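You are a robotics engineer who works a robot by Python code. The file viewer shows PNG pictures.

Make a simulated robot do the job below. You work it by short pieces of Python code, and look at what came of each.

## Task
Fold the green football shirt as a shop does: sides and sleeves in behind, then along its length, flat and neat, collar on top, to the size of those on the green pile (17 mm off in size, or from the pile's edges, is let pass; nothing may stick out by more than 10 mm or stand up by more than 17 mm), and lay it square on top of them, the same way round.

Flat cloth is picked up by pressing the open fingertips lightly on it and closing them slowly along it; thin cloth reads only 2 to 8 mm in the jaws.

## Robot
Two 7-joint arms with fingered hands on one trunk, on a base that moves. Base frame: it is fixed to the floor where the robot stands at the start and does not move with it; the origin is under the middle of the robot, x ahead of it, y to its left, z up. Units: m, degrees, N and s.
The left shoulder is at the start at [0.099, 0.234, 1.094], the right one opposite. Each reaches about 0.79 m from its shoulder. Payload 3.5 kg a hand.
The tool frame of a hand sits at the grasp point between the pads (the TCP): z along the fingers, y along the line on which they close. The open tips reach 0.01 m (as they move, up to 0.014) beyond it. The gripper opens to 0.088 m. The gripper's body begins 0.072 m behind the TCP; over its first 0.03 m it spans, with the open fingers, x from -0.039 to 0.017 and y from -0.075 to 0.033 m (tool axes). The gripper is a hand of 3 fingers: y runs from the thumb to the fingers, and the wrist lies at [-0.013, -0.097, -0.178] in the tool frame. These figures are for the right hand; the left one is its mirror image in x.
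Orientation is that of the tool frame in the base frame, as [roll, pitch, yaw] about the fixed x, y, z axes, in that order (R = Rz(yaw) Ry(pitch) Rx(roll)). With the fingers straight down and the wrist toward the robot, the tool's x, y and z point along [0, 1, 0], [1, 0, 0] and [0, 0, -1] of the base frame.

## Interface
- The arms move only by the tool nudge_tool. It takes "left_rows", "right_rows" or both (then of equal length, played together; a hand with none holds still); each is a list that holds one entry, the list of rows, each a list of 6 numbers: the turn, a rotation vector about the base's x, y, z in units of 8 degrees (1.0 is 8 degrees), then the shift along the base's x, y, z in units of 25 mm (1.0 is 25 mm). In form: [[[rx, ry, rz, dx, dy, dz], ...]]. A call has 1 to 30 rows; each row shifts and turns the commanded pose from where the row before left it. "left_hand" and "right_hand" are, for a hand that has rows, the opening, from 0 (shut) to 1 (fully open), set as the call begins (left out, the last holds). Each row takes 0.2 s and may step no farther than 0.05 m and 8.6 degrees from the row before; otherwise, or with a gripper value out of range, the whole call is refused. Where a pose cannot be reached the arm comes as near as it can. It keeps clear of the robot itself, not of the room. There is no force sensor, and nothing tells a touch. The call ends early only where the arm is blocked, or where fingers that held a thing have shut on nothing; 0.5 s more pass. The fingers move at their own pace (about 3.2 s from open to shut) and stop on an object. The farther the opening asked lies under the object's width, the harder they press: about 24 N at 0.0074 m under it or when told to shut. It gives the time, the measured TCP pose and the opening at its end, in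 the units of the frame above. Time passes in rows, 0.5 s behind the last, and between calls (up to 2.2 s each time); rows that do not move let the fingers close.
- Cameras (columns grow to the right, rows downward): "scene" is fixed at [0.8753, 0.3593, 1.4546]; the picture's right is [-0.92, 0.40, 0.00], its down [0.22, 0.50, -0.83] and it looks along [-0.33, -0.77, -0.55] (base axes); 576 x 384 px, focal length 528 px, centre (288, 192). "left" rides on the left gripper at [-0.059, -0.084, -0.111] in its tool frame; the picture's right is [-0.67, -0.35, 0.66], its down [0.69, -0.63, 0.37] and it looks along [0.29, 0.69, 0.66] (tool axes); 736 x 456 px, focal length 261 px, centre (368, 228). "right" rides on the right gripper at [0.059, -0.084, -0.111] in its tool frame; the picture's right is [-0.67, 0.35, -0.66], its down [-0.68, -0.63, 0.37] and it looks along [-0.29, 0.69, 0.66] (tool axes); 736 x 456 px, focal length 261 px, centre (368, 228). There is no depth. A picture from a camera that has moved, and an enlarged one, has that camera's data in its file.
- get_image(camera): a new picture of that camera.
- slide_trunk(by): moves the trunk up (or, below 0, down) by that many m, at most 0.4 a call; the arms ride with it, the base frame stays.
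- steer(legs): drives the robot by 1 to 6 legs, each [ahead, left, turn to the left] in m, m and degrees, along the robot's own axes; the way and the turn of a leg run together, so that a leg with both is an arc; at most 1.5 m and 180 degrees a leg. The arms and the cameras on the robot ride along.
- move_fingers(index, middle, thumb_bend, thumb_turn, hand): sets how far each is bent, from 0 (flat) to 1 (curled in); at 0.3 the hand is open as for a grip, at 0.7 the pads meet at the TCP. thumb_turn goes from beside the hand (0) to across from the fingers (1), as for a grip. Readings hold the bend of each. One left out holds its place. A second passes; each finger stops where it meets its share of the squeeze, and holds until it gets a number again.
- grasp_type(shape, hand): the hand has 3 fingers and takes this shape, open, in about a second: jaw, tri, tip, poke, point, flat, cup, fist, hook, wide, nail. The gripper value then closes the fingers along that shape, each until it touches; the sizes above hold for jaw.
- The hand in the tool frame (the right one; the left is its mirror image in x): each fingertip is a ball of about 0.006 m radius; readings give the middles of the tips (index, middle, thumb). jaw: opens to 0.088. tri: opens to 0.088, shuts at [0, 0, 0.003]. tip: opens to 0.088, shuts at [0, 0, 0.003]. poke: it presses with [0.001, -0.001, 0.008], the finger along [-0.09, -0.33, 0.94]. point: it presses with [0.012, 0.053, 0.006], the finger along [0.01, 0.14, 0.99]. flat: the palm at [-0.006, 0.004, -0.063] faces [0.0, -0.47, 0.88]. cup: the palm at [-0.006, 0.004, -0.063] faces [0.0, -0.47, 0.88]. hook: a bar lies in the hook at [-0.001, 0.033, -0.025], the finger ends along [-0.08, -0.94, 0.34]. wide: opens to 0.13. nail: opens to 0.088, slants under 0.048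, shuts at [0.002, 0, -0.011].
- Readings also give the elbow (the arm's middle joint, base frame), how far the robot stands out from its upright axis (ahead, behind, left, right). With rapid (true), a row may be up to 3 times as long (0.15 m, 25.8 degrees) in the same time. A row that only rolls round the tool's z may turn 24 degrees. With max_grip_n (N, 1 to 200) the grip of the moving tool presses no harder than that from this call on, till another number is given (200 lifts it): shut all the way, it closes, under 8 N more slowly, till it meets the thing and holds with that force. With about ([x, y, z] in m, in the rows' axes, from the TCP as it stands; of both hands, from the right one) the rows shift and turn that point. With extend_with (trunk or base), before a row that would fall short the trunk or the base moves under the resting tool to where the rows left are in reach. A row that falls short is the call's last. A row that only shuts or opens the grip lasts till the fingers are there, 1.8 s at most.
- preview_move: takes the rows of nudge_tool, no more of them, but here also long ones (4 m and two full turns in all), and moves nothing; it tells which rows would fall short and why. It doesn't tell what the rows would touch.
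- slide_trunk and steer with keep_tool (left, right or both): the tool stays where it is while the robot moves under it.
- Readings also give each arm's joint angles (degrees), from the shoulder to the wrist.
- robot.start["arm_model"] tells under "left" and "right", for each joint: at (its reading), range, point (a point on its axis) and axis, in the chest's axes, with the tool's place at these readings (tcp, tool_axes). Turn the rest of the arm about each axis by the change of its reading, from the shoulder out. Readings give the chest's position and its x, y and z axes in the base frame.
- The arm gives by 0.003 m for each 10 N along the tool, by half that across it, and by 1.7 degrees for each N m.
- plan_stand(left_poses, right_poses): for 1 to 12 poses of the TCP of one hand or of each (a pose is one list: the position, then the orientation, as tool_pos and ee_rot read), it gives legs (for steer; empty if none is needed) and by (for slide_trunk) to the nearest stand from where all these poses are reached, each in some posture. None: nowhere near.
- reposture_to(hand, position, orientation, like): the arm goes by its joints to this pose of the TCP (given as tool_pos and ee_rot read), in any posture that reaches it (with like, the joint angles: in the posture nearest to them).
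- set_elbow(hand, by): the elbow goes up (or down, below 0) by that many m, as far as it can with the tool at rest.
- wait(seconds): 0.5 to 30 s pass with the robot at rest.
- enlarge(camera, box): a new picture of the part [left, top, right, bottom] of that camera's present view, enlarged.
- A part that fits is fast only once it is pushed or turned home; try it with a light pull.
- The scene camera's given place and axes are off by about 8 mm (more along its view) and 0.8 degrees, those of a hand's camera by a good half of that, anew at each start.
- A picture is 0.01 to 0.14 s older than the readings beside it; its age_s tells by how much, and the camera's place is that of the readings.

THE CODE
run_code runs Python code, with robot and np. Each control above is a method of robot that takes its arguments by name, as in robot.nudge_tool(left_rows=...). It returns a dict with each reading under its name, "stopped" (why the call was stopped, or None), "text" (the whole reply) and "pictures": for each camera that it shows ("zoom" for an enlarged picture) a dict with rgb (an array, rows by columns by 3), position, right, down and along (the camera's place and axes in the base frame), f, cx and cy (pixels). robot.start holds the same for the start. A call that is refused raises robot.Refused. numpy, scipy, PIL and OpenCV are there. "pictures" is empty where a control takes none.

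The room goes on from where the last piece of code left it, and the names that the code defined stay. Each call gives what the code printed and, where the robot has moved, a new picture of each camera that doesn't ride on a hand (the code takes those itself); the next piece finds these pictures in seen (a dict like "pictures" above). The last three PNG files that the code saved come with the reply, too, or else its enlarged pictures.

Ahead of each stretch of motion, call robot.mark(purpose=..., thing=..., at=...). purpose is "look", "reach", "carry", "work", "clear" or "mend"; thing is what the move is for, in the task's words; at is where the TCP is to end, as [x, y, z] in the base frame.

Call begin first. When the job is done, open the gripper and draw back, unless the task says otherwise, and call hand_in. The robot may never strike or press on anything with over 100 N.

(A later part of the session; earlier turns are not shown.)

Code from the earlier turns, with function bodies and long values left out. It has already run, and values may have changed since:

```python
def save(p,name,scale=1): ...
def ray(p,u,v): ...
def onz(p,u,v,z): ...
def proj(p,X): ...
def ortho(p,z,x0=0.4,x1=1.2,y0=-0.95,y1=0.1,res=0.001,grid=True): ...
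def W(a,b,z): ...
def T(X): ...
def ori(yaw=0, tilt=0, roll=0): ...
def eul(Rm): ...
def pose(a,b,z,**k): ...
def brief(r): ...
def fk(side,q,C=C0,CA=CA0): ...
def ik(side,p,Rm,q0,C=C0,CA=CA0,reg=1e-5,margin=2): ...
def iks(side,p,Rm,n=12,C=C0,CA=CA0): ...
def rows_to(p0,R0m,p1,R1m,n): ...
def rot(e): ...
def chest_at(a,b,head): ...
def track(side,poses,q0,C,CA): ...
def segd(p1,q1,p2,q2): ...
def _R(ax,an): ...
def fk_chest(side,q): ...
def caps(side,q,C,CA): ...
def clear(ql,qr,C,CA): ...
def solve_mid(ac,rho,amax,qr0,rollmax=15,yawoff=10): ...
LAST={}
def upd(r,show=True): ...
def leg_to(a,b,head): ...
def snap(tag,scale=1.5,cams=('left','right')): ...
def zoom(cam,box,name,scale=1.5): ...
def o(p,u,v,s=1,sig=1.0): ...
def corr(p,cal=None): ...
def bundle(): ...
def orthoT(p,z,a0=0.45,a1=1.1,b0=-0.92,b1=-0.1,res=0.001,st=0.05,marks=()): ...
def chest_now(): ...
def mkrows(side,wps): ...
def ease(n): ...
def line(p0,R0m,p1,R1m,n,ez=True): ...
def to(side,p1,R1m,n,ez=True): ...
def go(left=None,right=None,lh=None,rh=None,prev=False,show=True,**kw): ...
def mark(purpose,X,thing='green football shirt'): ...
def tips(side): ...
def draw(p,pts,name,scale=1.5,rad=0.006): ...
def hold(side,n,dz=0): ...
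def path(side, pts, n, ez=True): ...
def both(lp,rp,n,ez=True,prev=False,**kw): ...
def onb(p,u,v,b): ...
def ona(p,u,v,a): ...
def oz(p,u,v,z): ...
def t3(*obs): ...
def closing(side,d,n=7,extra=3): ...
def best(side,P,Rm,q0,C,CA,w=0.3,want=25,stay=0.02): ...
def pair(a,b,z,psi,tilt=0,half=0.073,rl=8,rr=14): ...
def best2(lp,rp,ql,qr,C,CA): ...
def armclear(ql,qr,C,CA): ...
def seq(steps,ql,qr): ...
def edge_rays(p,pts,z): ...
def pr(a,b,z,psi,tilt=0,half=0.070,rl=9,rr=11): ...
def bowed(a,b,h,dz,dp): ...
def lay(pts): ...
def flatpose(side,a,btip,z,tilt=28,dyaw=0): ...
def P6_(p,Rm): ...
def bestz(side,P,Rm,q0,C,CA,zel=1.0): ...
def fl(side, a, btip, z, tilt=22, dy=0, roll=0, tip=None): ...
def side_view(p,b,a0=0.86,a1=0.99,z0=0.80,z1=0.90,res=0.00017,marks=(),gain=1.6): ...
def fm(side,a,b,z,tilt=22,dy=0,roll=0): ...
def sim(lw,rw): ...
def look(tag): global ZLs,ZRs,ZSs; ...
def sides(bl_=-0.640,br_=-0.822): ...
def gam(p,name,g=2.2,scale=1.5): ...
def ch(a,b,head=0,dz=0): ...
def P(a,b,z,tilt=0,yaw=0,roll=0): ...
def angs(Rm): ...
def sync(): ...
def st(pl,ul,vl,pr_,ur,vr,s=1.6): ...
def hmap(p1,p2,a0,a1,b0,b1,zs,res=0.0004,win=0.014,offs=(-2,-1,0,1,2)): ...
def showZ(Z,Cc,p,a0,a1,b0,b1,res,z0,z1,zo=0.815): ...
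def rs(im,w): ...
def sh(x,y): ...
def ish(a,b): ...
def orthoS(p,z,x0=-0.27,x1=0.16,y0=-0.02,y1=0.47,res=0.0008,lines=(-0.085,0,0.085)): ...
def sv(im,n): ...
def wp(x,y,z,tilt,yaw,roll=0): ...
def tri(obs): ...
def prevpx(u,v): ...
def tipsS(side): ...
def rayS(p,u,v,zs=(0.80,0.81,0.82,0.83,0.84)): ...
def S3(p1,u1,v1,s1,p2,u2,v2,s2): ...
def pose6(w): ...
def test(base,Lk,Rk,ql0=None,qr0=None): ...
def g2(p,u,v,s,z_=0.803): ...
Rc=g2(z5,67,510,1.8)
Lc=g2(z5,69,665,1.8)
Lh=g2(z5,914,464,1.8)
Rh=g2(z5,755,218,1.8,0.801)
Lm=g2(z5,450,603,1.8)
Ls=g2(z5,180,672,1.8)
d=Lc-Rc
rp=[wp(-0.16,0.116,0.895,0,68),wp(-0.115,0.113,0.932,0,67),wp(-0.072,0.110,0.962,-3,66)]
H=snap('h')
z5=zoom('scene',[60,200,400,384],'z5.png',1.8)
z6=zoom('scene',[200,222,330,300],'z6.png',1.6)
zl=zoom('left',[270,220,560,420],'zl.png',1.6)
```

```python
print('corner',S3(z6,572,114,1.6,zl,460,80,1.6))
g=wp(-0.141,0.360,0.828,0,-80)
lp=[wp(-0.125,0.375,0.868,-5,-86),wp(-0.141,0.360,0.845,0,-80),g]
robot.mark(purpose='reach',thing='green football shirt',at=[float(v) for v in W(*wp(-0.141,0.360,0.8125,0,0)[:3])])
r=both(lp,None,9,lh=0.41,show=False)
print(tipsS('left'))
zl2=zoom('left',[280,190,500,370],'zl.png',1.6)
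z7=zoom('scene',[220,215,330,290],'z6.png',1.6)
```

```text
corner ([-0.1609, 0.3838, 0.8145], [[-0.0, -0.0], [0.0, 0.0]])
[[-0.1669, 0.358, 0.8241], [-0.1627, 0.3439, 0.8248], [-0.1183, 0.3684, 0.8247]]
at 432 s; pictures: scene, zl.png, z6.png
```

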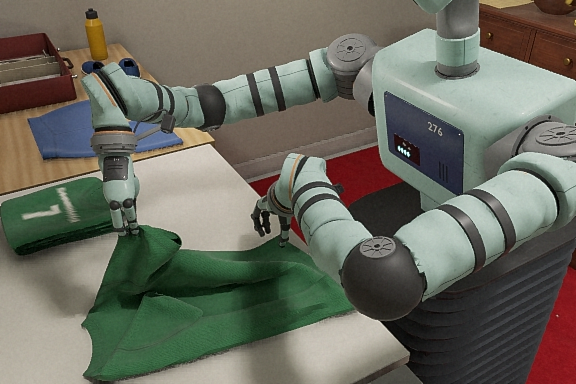

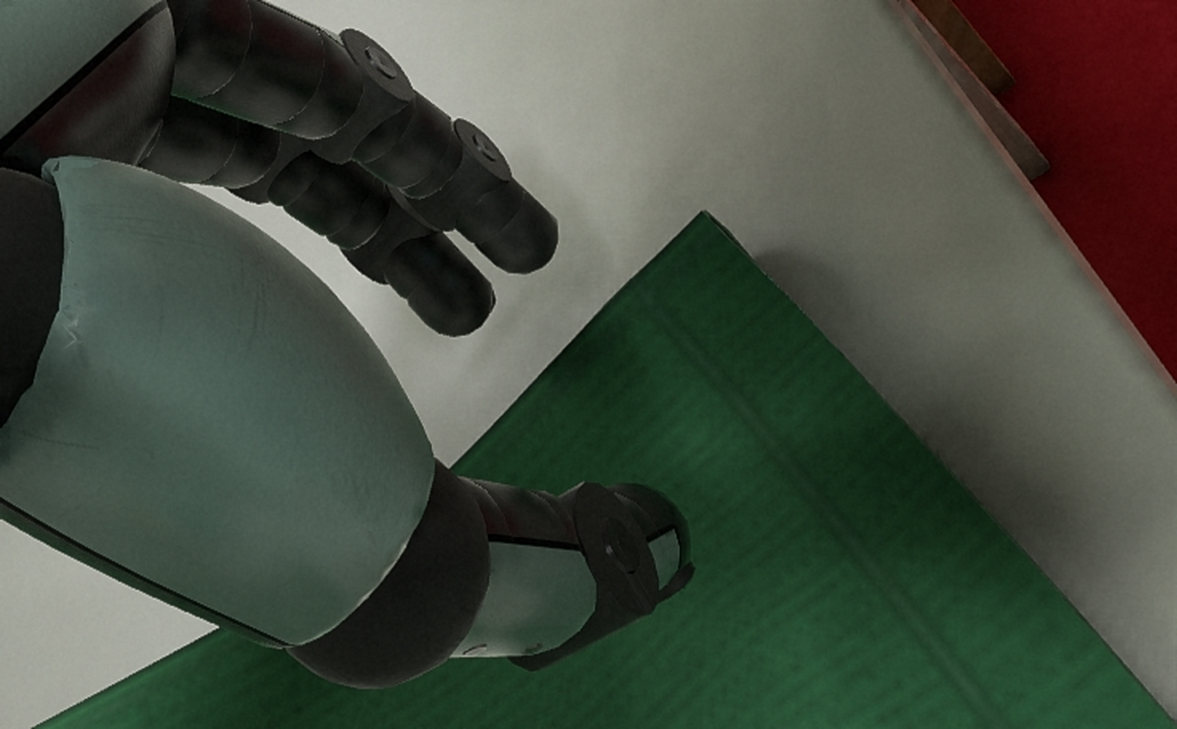

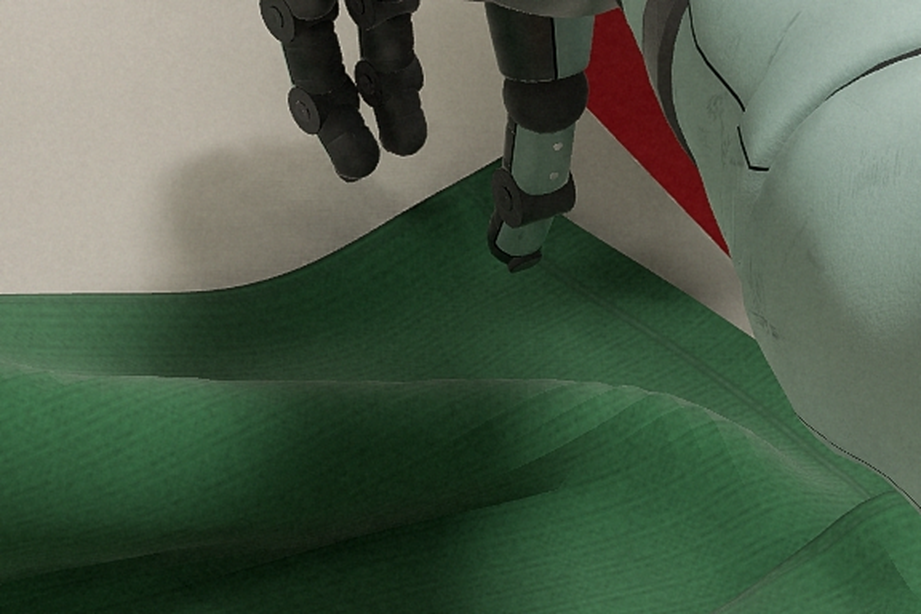

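```python
print('corner',S3(z6,572,114,1.6,zl2,705,211,1.6))
print('corner ll',S3(zl,460,80,1.6,zl2,705,211,1.6))
for u,v in [(705,211),(630,282),(555,360),(455,468),(220,628)]:
    print((u,v),rayS(zl2,u/1.6,v/1.6,(0.803,0.81,0.817,0.83)))
for u,v in [(572,114),(530,140),(480,168),(430,195),(380,218)]:
    print('s',(u,v),rayS(z6,u/1.6,v/1.6,(0.803,0.81,0.817,0.83)))
```

```text
corner ([-0.1609, 0.3837, 0.8146], [[-0.2, -0.2], [0.4, 0.3]])
corner ll ([-0.1592, 0.385, 0.8176], [[-0.0, -0.0], [-0.0, 0.0]])
(705, 211) [(0.803, -0.168, 0.378), (0.81, -0.164, 0.382), (0.817, -0.16, 0.385), (0.83, -0.152, 0.391)]
(630, 282) [(0.803, -0.163, 0.363), (0.81, -0.159, 0.367), (0.817, -0.155, 0.371), (0.83, -0.147, 0.378)]
(555, 360) [(0.803, -0.156, 0.346), (0.81, -0.152, 0.351), (0.817, -0.148, 0.356), (0.83, -0.142, 0.365)]
(455, 468) [(0.803, -0.146, 0.323), (0.81, -0.142, 0.329), (0.817, -0.139, 0.335), (0.83, -0.134, 0.347)]
(220, 628) [(0.803, -0.134, 0.26), (0.81, -0.132, 0.27), (0.817, -0.129, 0.279), (0.83, -0.124, 0.297)]
s (572, 114) [(0.803, -0.175, 0.389), (0.81, -0.166, 0.386), (0.817, -0.158, 0.383), (0.83, -0.142, 0.377)]
s (530, 140) [(0.803, -0.168, 0.374), (0.81, -0.16, 0.371), (0.817, -0.151, 0.368), (0.83, -0.135, 0.362)]
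s (480, 168) [(0.803, -0.161, 0.357), (0.81, -0.153, 0.354), (0.817, -0.144, 0.351), (0.83, -0.129, 0.346)]
s (430, 195) [(0.803, -0.155, 0.34), (0.81, -0.146, 0.338), (0.817, -0.138, 0.335), (0.83, -0.123, 0.33)]
s (380, 218) [(0.803, -0.15, 0.324), (0.81, -0.142, 0.322), (0.817, -0.134, 0.319), (0.83, -0.118, 0.315)]
at 432 s; pictures: none, as the robot has not moved
```

```python
g=wp(-0.1435,0.359,0.8122,0,-80)
r=both([wp(-0.1435,0.359,0.820,0,-80),g],None,4,show=False)
r=both([g,g],None,10,ez=False,lh=0,show=False)
print(tipsS('left'))
lp=[wp(-0.140,0.366,0.828,-3,-84),wp(-0.130,0.385,0.848,-5,-92),wp(-0.118,0.402,0.860,-5,-99)]
rp=[wp(-0.085,0.114,0.954,-2,66),wp(-0.100,0.118,0.944,0,67),wp(-0.115,0.121,0.932,2,68)]
robot.mark(purpose='work',thing='green football shirt',at=[float(v) for v in W(*lp[-1][:3])])
r=both(lp,rp,10,show=False)
H=snap('h')
z5=zoom('scene',[60,200,400,384],'z5.png',1.8)
```

```text
[[-0.149, 0.363, 0.8087], [-0.1409, 0.3499, 0.8106], [-0.1388, 0.3618, 0.8084]]
at 440 s; pictures: scene, left_h.png, right_h.png, z5.png
```

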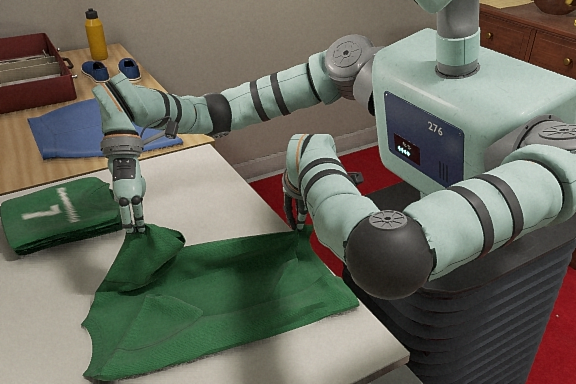

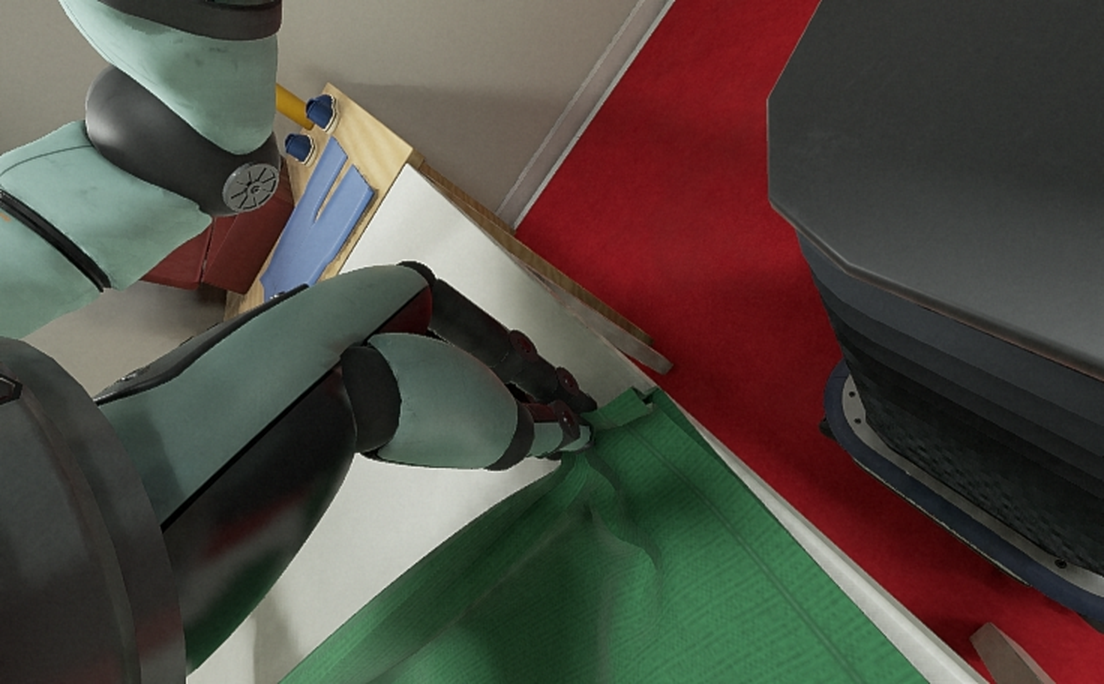

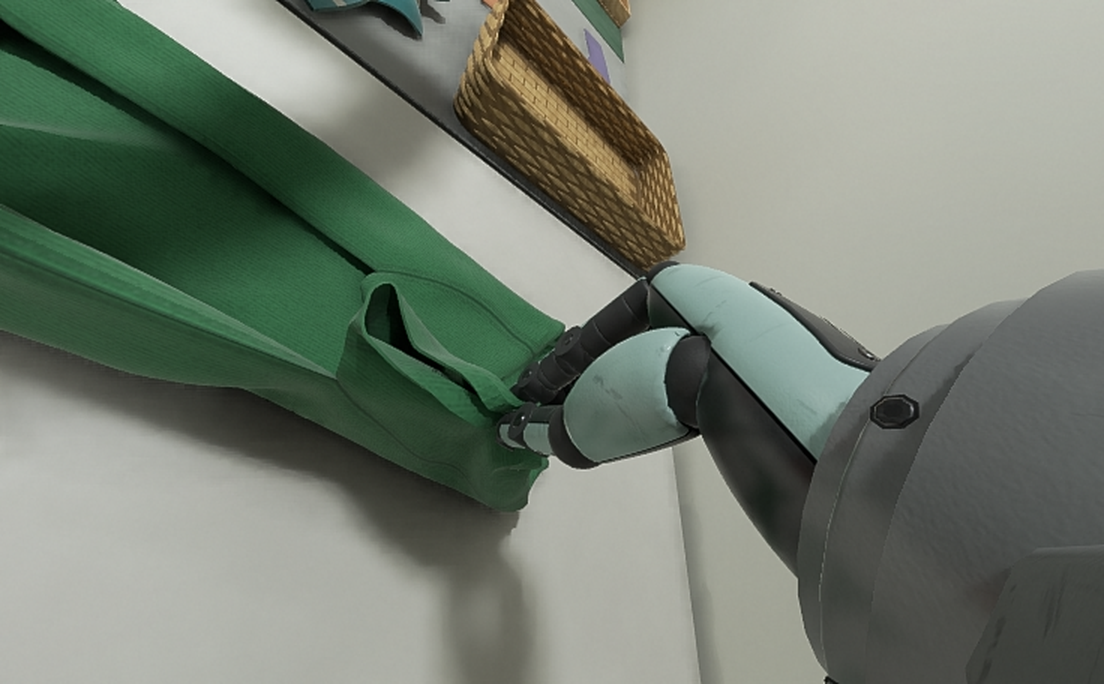

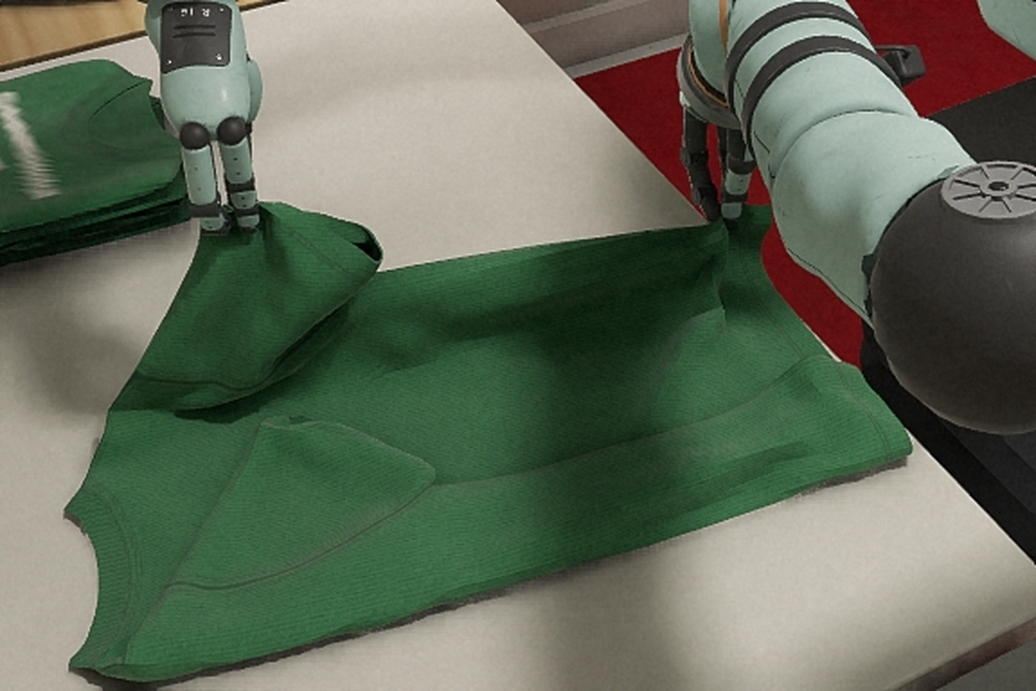

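```python
zl=zoom('left',[330,220,640,456],'zl.png',1.6)
zr=zoom('right',[0,100,400,380],'zr.png',1.6)
sv(orthoS(z5,0.805,x0=-0.22,x1=0.12),'o1.png')
for u,v in [(657,388),(700,435),(750,490),(800,545),(860,610),(925,680),(634,388)]:
    print('l',(u,v),rayS(H['left'],u/1.5,v/1.5,(0.803,0.82,0.84,0.86)))
for u,v in [(770,210),(762,250),(775,288),(800,325),(825,355),(912,452)]:
    print('s',(u,v),rayS(z5,u/1.8,v/1.8,(0.803,0.82,0.84,0.86)))
for u,v in [(0,330),(130,373),(250,390),(350,435),(440,485),(510,510)]:
    print('r',(u,v),rayS(H['right'],u/1.5,v/1.5,(0.803,0.82,0.84,0.86)))
```

```text
l (657, 388) [(0.803, -0.134, 0.425), (0.82, -0.126, 0.428), (0.84, -0.116, 0.432), (0.86, -0.106, 0.436)]
l (700, 435) [(0.803, -0.105, 0.426), (0.82, -0.1, 0.43), (0.84, -0.093, 0.433), (0.86, -0.087, 0.437)]
l (750, 490) [(0.803, -0.078, 0.428), (0.82, -0.075, 0.431), (0.84, -0.072, 0.435), (0.86, -0.069, 0.438)]
l (800, 545) [(0.803, -0.056, 0.43), (0.82, -0.056, 0.432), (0.84, -0.055, 0.436), (0.86, -0.054, 0.439)]
l (860, 610) [(0.803, -0.035, 0.431), (0.82, -0.037, 0.434), (0.84, -0.039, 0.437), (0.86, -0.04, 0.44)]
l (925, 680) [(0.803, -0.017, 0.433), (0.82, -0.02, 0.435), (0.84, -0.024, 0.438), (0.86, -0.028, 0.441)]
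l (634, 388) [(0.803, -0.142, 0.416), (0.82, -0.133, 0.42), (0.84, -0.122, 0.425), (0.86, -0.111, 0.43)]
s (770, 210) [(0.803, -0.176, 0.458), (0.82, -0.155, 0.449), (0.84, -0.131, 0.438), (0.86, -0.106, 0.426)]
s (762, 250) [(0.803, -0.138, 0.436), (0.82, -0.118, 0.428), (0.84, -0.095, 0.417), (0.86, -0.072, 0.407)]
s (775, 288) [(0.803, -0.1, 0.429), (0.82, -0.081, 0.42), (0.84, -0.059, 0.41), (0.86, -0.037, 0.4)]
s (800, 325) [(0.803, -0.062, 0.43), (0.82, -0.045, 0.421), (0.84, -0.024, 0.411), (0.86, -0.003, 0.4)]
s (825, 355) [(0.803, -0.032, 0.432), (0.82, -0.016, 0.424), (0.84, 0.004, 0.413), (0.86, 0.024, 0.403)]
s (912, 452) [(0.803, 0.056, 0.444), (0.82, 0.071, 0.435), (0.84, 0.088, 0.424), (0.86, 0.106, 0.414)]
r (0, 330) [(0.803, -0.125, 0.288), (0.82, -0.13, 0.282), (0.84, -0.135, 0.274), (0.86, -0.141, 0.266)]
r (130, 373) [(0.803, -0.122, 0.248), (0.82, -0.127, 0.244), (0.84, -0.132, 0.24), (0.86, -0.138, 0.236)]
r (250, 390) [(0.803, -0.108, 0.207), (0.82, -0.114, 0.206), (0.84, -0.12, 0.205), (0.86, -0.127, 0.204)]
r (350, 435) [(0.803, -0.108, 0.153), (0.82, -0.114, 0.156), (0.84, -0.121, 0.159), (0.86, -0.128, 0.163)]
r (440, 485) [(0.803, -0.114, 0.09), (0.82, -0.12, 0.097), (0.84, -0.126, 0.106), (0.86, -0.132, 0.115)]
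r (510, 510) [(0.803, -0.111, 0.033), (0.82, -0.117, 0.044), (0.84, -0.123, 0.058), (0.86, -0.13, 0.072)]
at 440 s; pictures: zl.png, zr.png, o1.png
```

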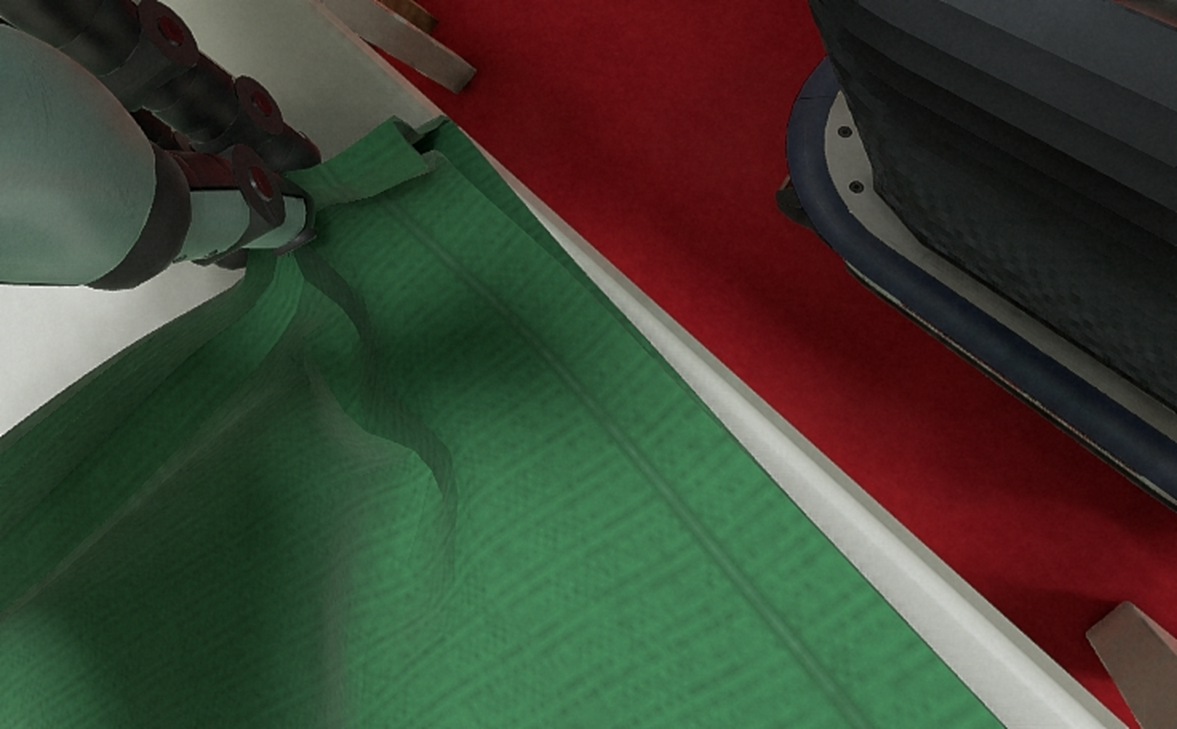

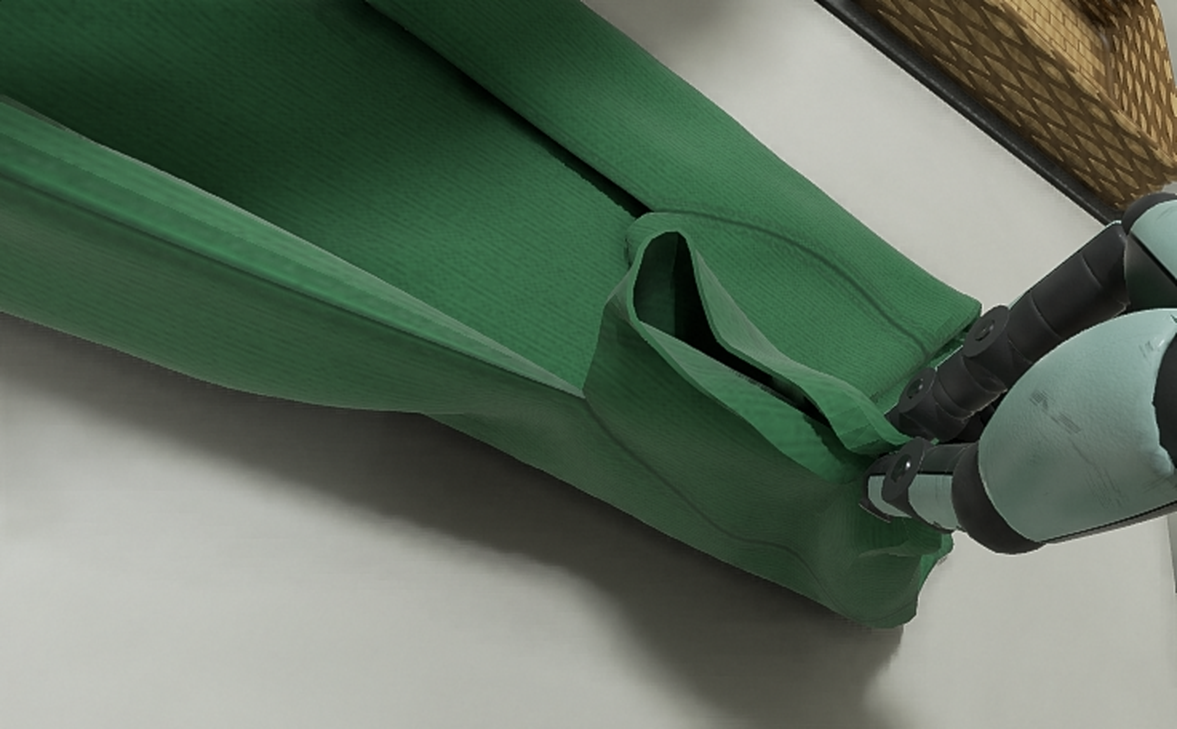

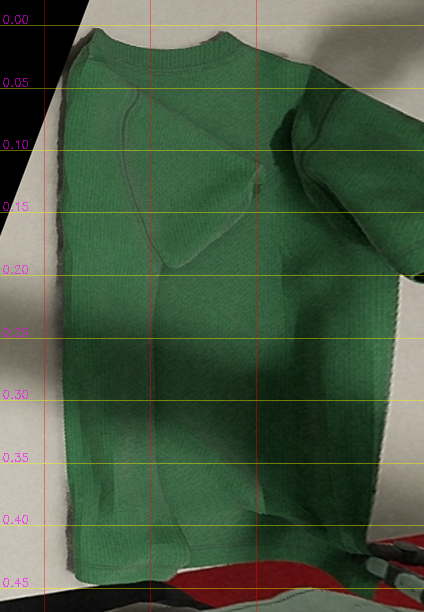

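```python
lp=[wp(-0.098,0.404,0.858,8,-99),wp(-0.076,0.404,0.848,24,-99),wp(-0.060,0.404,0.835,38,-99)]
rp=[wp(-0.072,0.119,0.918,-5,66),wp(-0.026,0.118,0.882,-14,65),wp(0.012,0.118,0.838,-24,64)]
r=both(lp,rp,13,prev=True)
robot.mark(purpose='work',thing='green football shirt',at=[float(v) for v in W(*rp[-1][:3])])
r=both(lp,rp,13,show=False)
H=snap('h')
z5=zoom('scene',[60,200,400,384],'z5.png',1.8)
print(T(LAST['left_elbow']))
```

```text
every row is in reach
left fingertips at the last pose, as now bent (base frame): [[0.532, -0.304, 0.834], [0.549, -0.301, 0.833], [0.539, -0.299, 0.831]]
right fingertips at the last pose, as now bent (base frame): [[0.823, -0.238, 0.835], [0.836, -0.244, 0.834], [0.825, -0.249, 0.839]]
[0.4908 0.1031 0.948 ]
at 444 s; pictures: scene, left_h.png, right_h.png, z5.png
```

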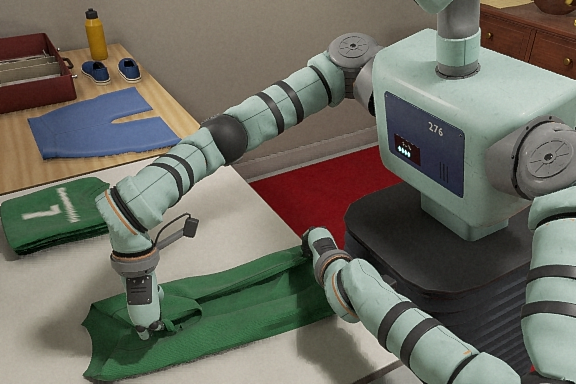

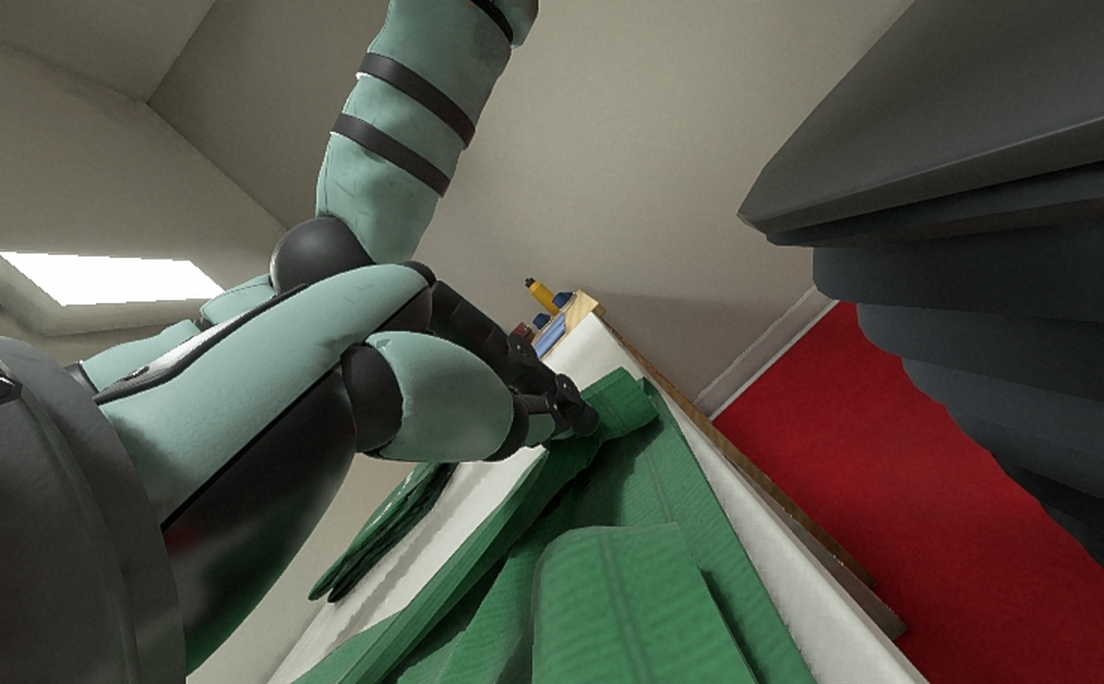

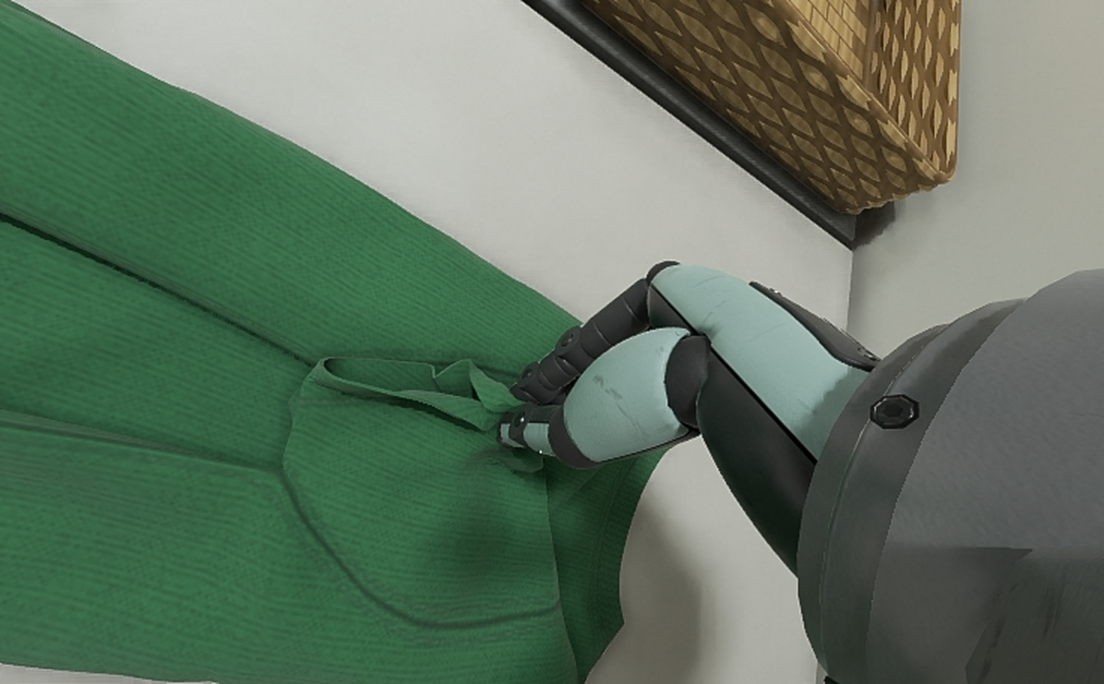

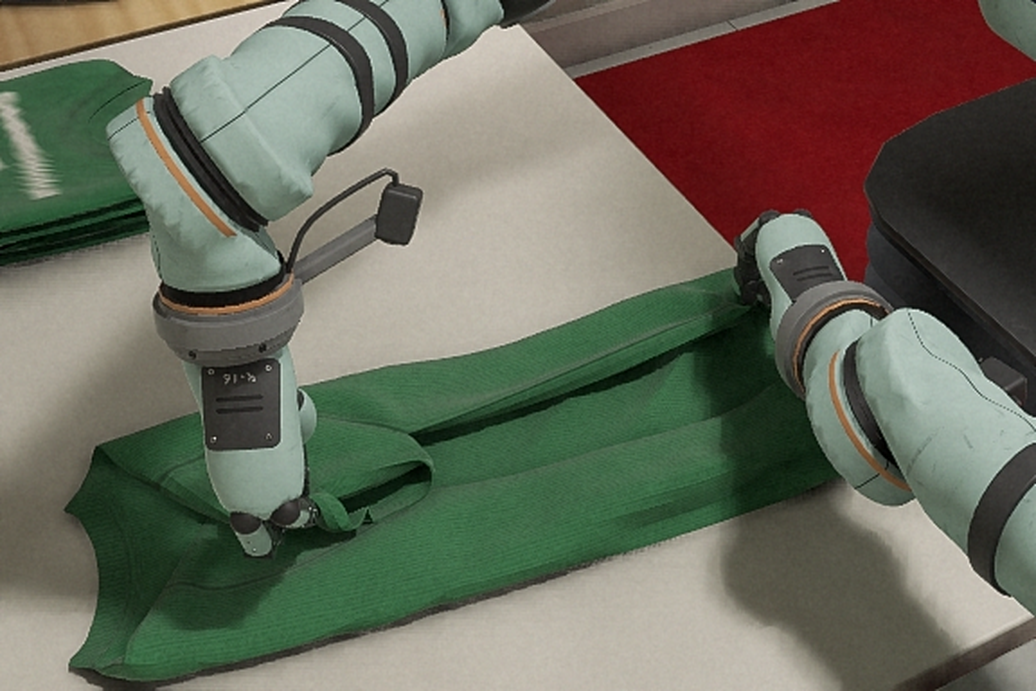

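```python
sv(orthoS(z5,0.810,x0=-0.16,x1=0.12,lines=(-0.104,0,0.069)),'o1.png')
sv(orthoS(H['right'],0.808,x0=-0.16,x1=0.12,lines=(-0.104,0,0.069)),'o2.png')
for u,v in [(96,446),(190,415),(300,387),(400,365),(500,345),(600,308),(680,283),(735,268)]:
    print('s',(u,v),rayS(z5,u/1.8,v/1.8,(0.808,0.815,0.825)))
for u,v in [(0,663),(100,672),(200,683)]:
    print('r',(u,v),rayS(H['right'],u/1.5,v/1.5,(0.803,0.81,0.82)))
```

```text
s (96, 446) [(0.808, -0.101, 0.025), (0.815, -0.093, 0.025), (0.825, -0.082, 0.027)]
s (190, 415) [(0.808, -0.108, 0.075), (0.815, -0.1, 0.076), (0.825, -0.088, 0.076)]
s (300, 387) [(0.808, -0.109, 0.137), (0.815, -0.101, 0.136), (0.825, -0.09, 0.136)]
s (400, 365) [(0.808, -0.107, 0.194), (0.815, -0.099, 0.193), (0.825, -0.088, 0.192)]
s (500, 345) [(0.808, -0.103, 0.253), (0.815, -0.095, 0.252), (0.825, -0.084, 0.249)]
s (600, 308) [(0.808, -0.114, 0.319), (0.815, -0.106, 0.317), (0.825, -0.095, 0.313)]
s (680, 283) [(0.808, -0.12, 0.373), (0.815, -0.112, 0.37), (0.825, -0.1, 0.366)]
s (735, 268) [(0.808, -0.121, 0.411), (0.815, -0.113, 0.407), (0.825, -0.102, 0.402)]
r (0, 663) [(0.803, -0.11, 0.224), (0.81, -0.106, 0.222), (0.82, -0.099, 0.22)]
r (100, 672) [(0.803, -0.11, 0.202), (0.81, -0.105, 0.201), (0.82, -0.099, 0.2)]
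r (200, 683) [(0.803, -0.11, 0.176), (0.81, -0.106, 0.176), (0.82, -0.1, 0.176)]
at 444 s; pictures: o1.png, o2.png
```

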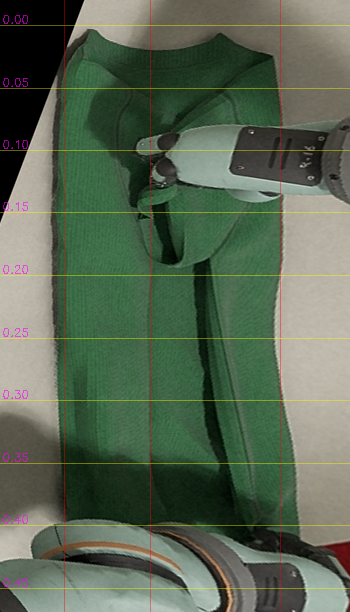

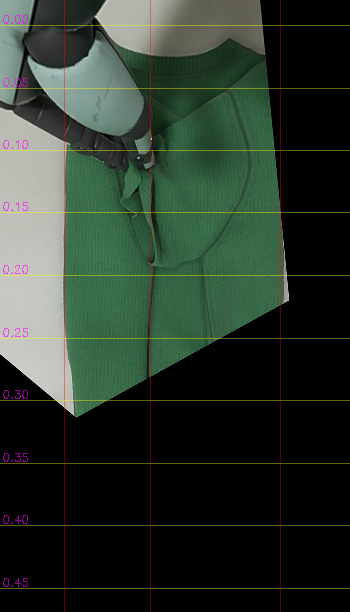

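```python
for u,v in [(678,524),(600,527),(565,533),(540,560),(533,620)]:
    print('l',(u,v),rayS(H['left'],u/1.5,v/1.5,(0.808,0.815,0.822,0.83)))
for u,v in [(860,368),(835,362),(815,355),(790,375),(740,405),(650,437)]:
    print('s',(u,v),rayS(z5,u/1.8,v/1.8,(0.808,0.815,0.822,0.83)))
zl=zoom('left',[300,220,520,400],'zl.png',1.6)
print(tipsS('left'))
```

```text
l (678, 524) [(0.808, -0.019, 0.424), (0.815, -0.009, 0.428), (0.822, 0.0, 0.432), (0.83, 0.011, 0.437)]
l (600, 527) [(0.808, -0.039, 0.396), (0.815, -0.027, 0.403), (0.822, -0.016, 0.411), (0.83, -0.002, 0.419)]
l (565, 533) [(0.808, -0.05, 0.378), (0.815, -0.037, 0.387), (0.822, -0.024, 0.397), (0.83, -0.009, 0.408)]
l (540, 560) [(0.808, -0.046, 0.365), (0.815, -0.034, 0.376), (0.822, -0.021, 0.387), (0.83, -0.006, 0.4)]
l (533, 620) [(0.808, -0.022, 0.368), (0.815, -0.012, 0.379), (0.822, -0.002, 0.389), (0.83, 0.009, 0.401)]
s (860, 368) [(0.808, -0.01, 0.444), (0.815, -0.003, 0.44), (0.822, 0.004, 0.437), (0.83, 0.011, 0.432)]
s (835, 362) [(0.808, -0.02, 0.433), (0.815, -0.013, 0.429), (0.822, -0.006, 0.425), (0.83, 0.002, 0.421)]
s (815, 355) [(0.808, -0.03, 0.424), (0.815, -0.023, 0.421), (0.822, -0.016, 0.417), (0.83, -0.008, 0.413)]
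s (790, 375) [(0.808, -0.019, 0.404), (0.815, -0.012, 0.4), (0.822, -0.005, 0.397), (0.83, 0.003, 0.393)]
s (740, 405) [(0.808, -0.006, 0.367), (0.815, 0.0, 0.364), (0.822, 0.007, 0.361), (0.83, 0.015, 0.358)]
s (650, 437) [(0.808, -0.0, 0.311), (0.815, 0.006, 0.309), (0.822, 0.013, 0.306), (0.83, 0.02, 0.304)]
[[-0.0605, 0.409, 0.8325], [-0.0657, 0.3947, 0.833], [-0.064, 0.4039, 0.8353]]
at 444 s; pictures: zl.png
```

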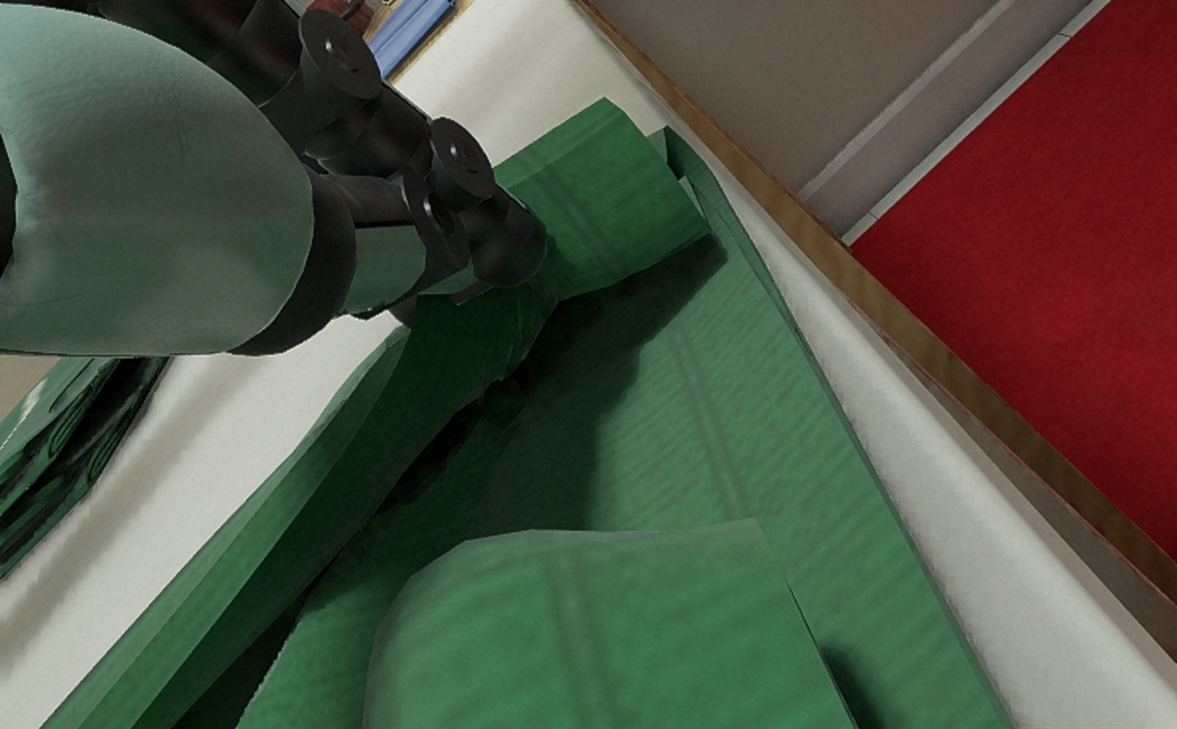

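```python
lp=[wp(-0.049,0.404,0.836,37,-99),wp(-0.039,0.404,0.836,36,-99)]
rp=[wp(0.015,0.118,0.833,-29,64),wp(0.018,0.118,0.829,-33,64)]
lp2=[wp(-0.035,0.404,0.840,36,-99),wp(-0.028,0.404,0.848,35,-99),wp(-0.021,0.403,0.860,31,-99),wp(-0.018,0.398,0.895,16,-96)]
rp2=[wp(0.023,0.118,0.833,-33,64),wp(0.032,0.118,0.840,-33,64),wp(0.042,0.118,0.853,-29,64),wp(0.045,0.122,0.895,-20,64)]
r=both(lp+lp2,rp+rp2,16,prev=True)
if 'every row' in r['text']:
    robot.mark(purpose='work',thing='green football shirt',at=[float(v) for v in W(*rp[-1][:3])])
    r=both(lp,rp,4,show=False)
    robot.mark(purpose='clear',thing='green football shirt',at=[float(v) for v in W(*rp2[-1][:3])])
    r=both(lp2,rp2,12,lh=0.38,rh=0.38,show=False)
    H=snap('h')
    z5=zoom('scene',[60,200,400,384],'z5.png',1.8)
```

```text
every row is in reach
left fingertips at the last pose, as now bent (base frame): [[0.542, -0.257, 0.892], [0.557, -0.262, 0.892], [0.548, -0.261, 0.895]]
right fingertips at the last pose, as now bent (base frame): [[0.821, -0.205, 0.892], [0.834, -0.211, 0.891], [0.822, -0.216, 0.895]]
at 448 s; pictures: scene, left_h.png, right_h.png, z5.png
```

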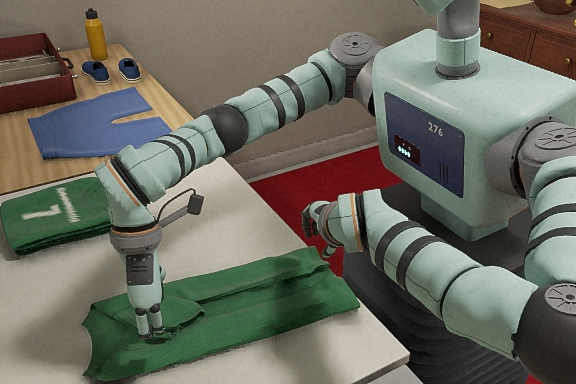

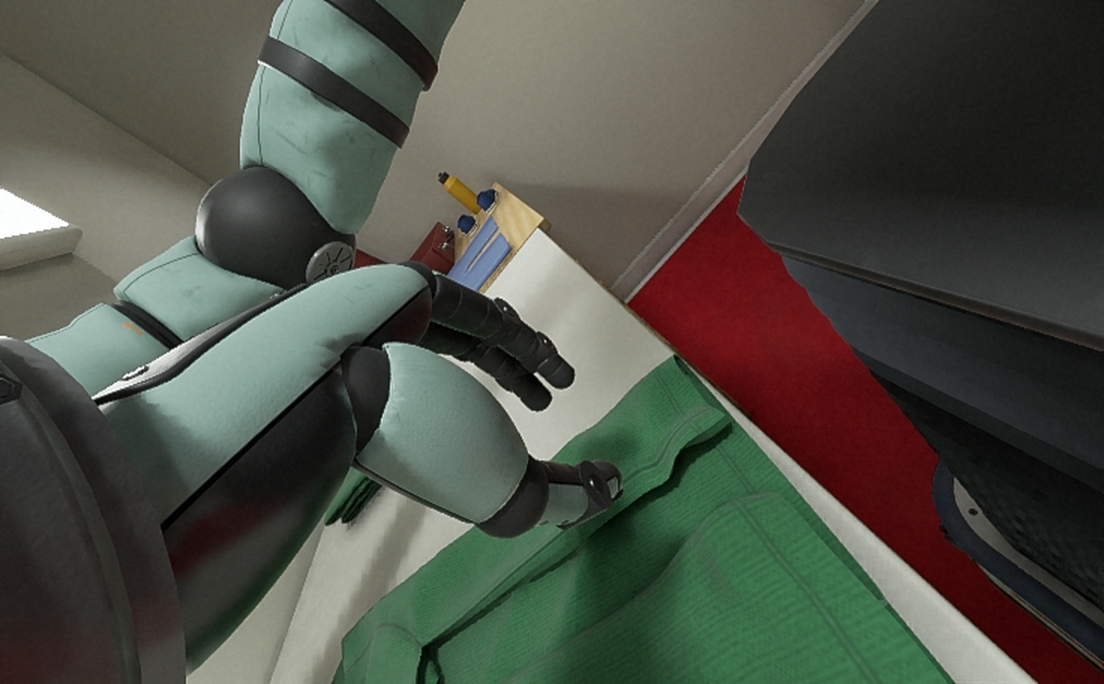

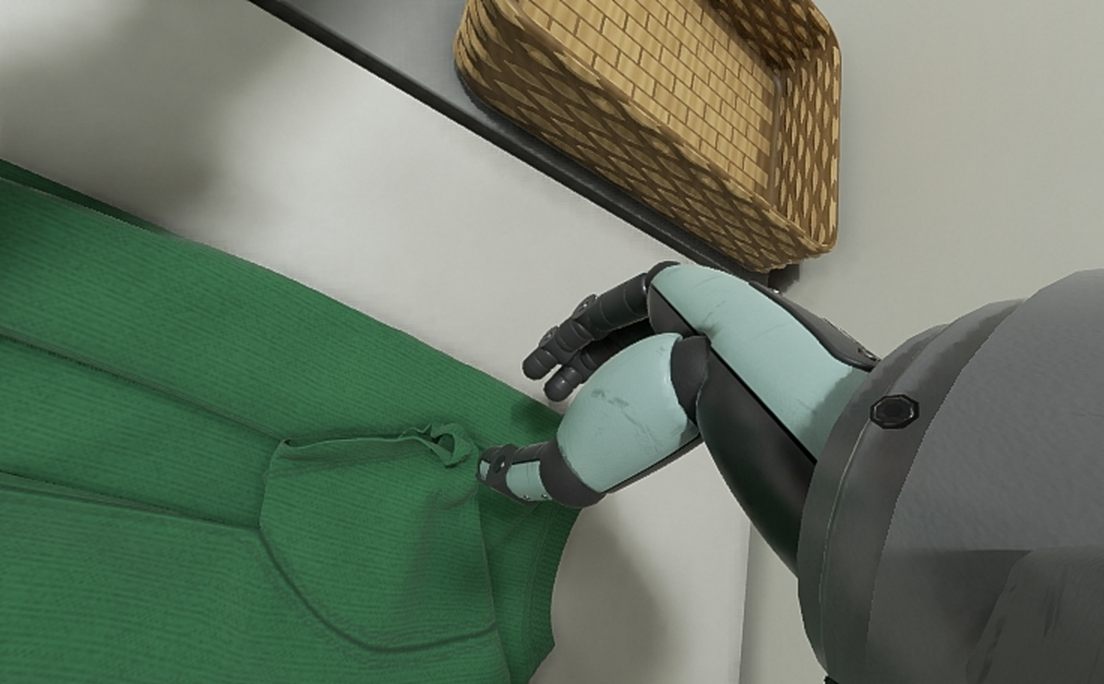

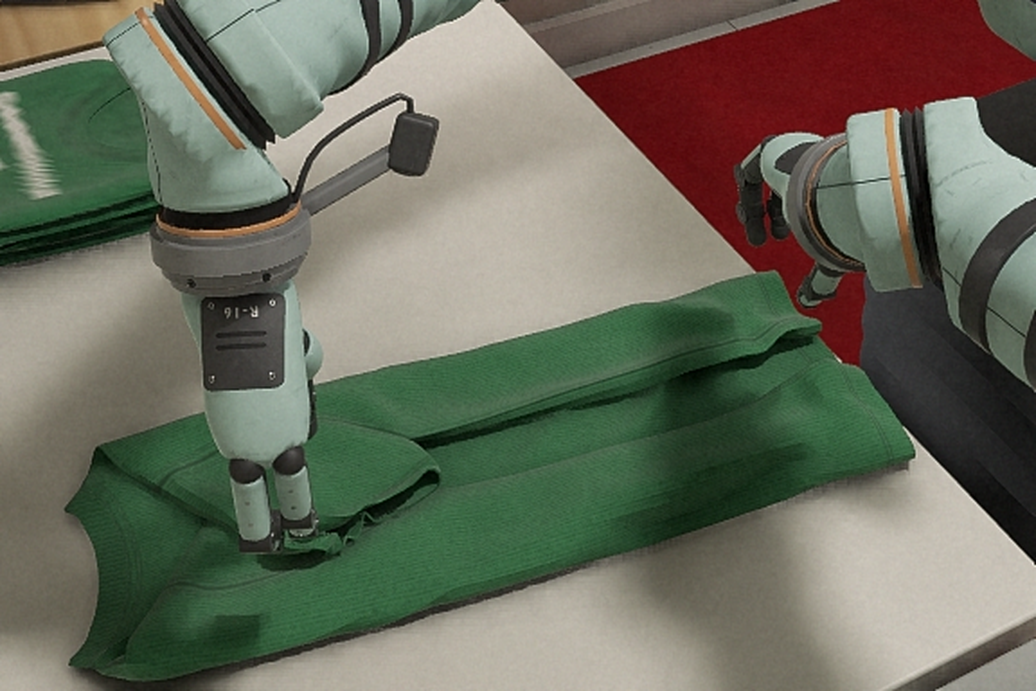

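```python
sv(orthoS(z5,0.808,x0=-0.16,x1=0.12,res=0.0006,lines=(-0.104,0,0.069)),'o1.png')
zr=zoom('right',[160,250,360,400],'zr.png',1.6)
zs=zoom('scene',[110,300,215,375],'zs.png',1.6)
```

```text
at 448 s; pictures: o1.png, zr.png, zs.png
```

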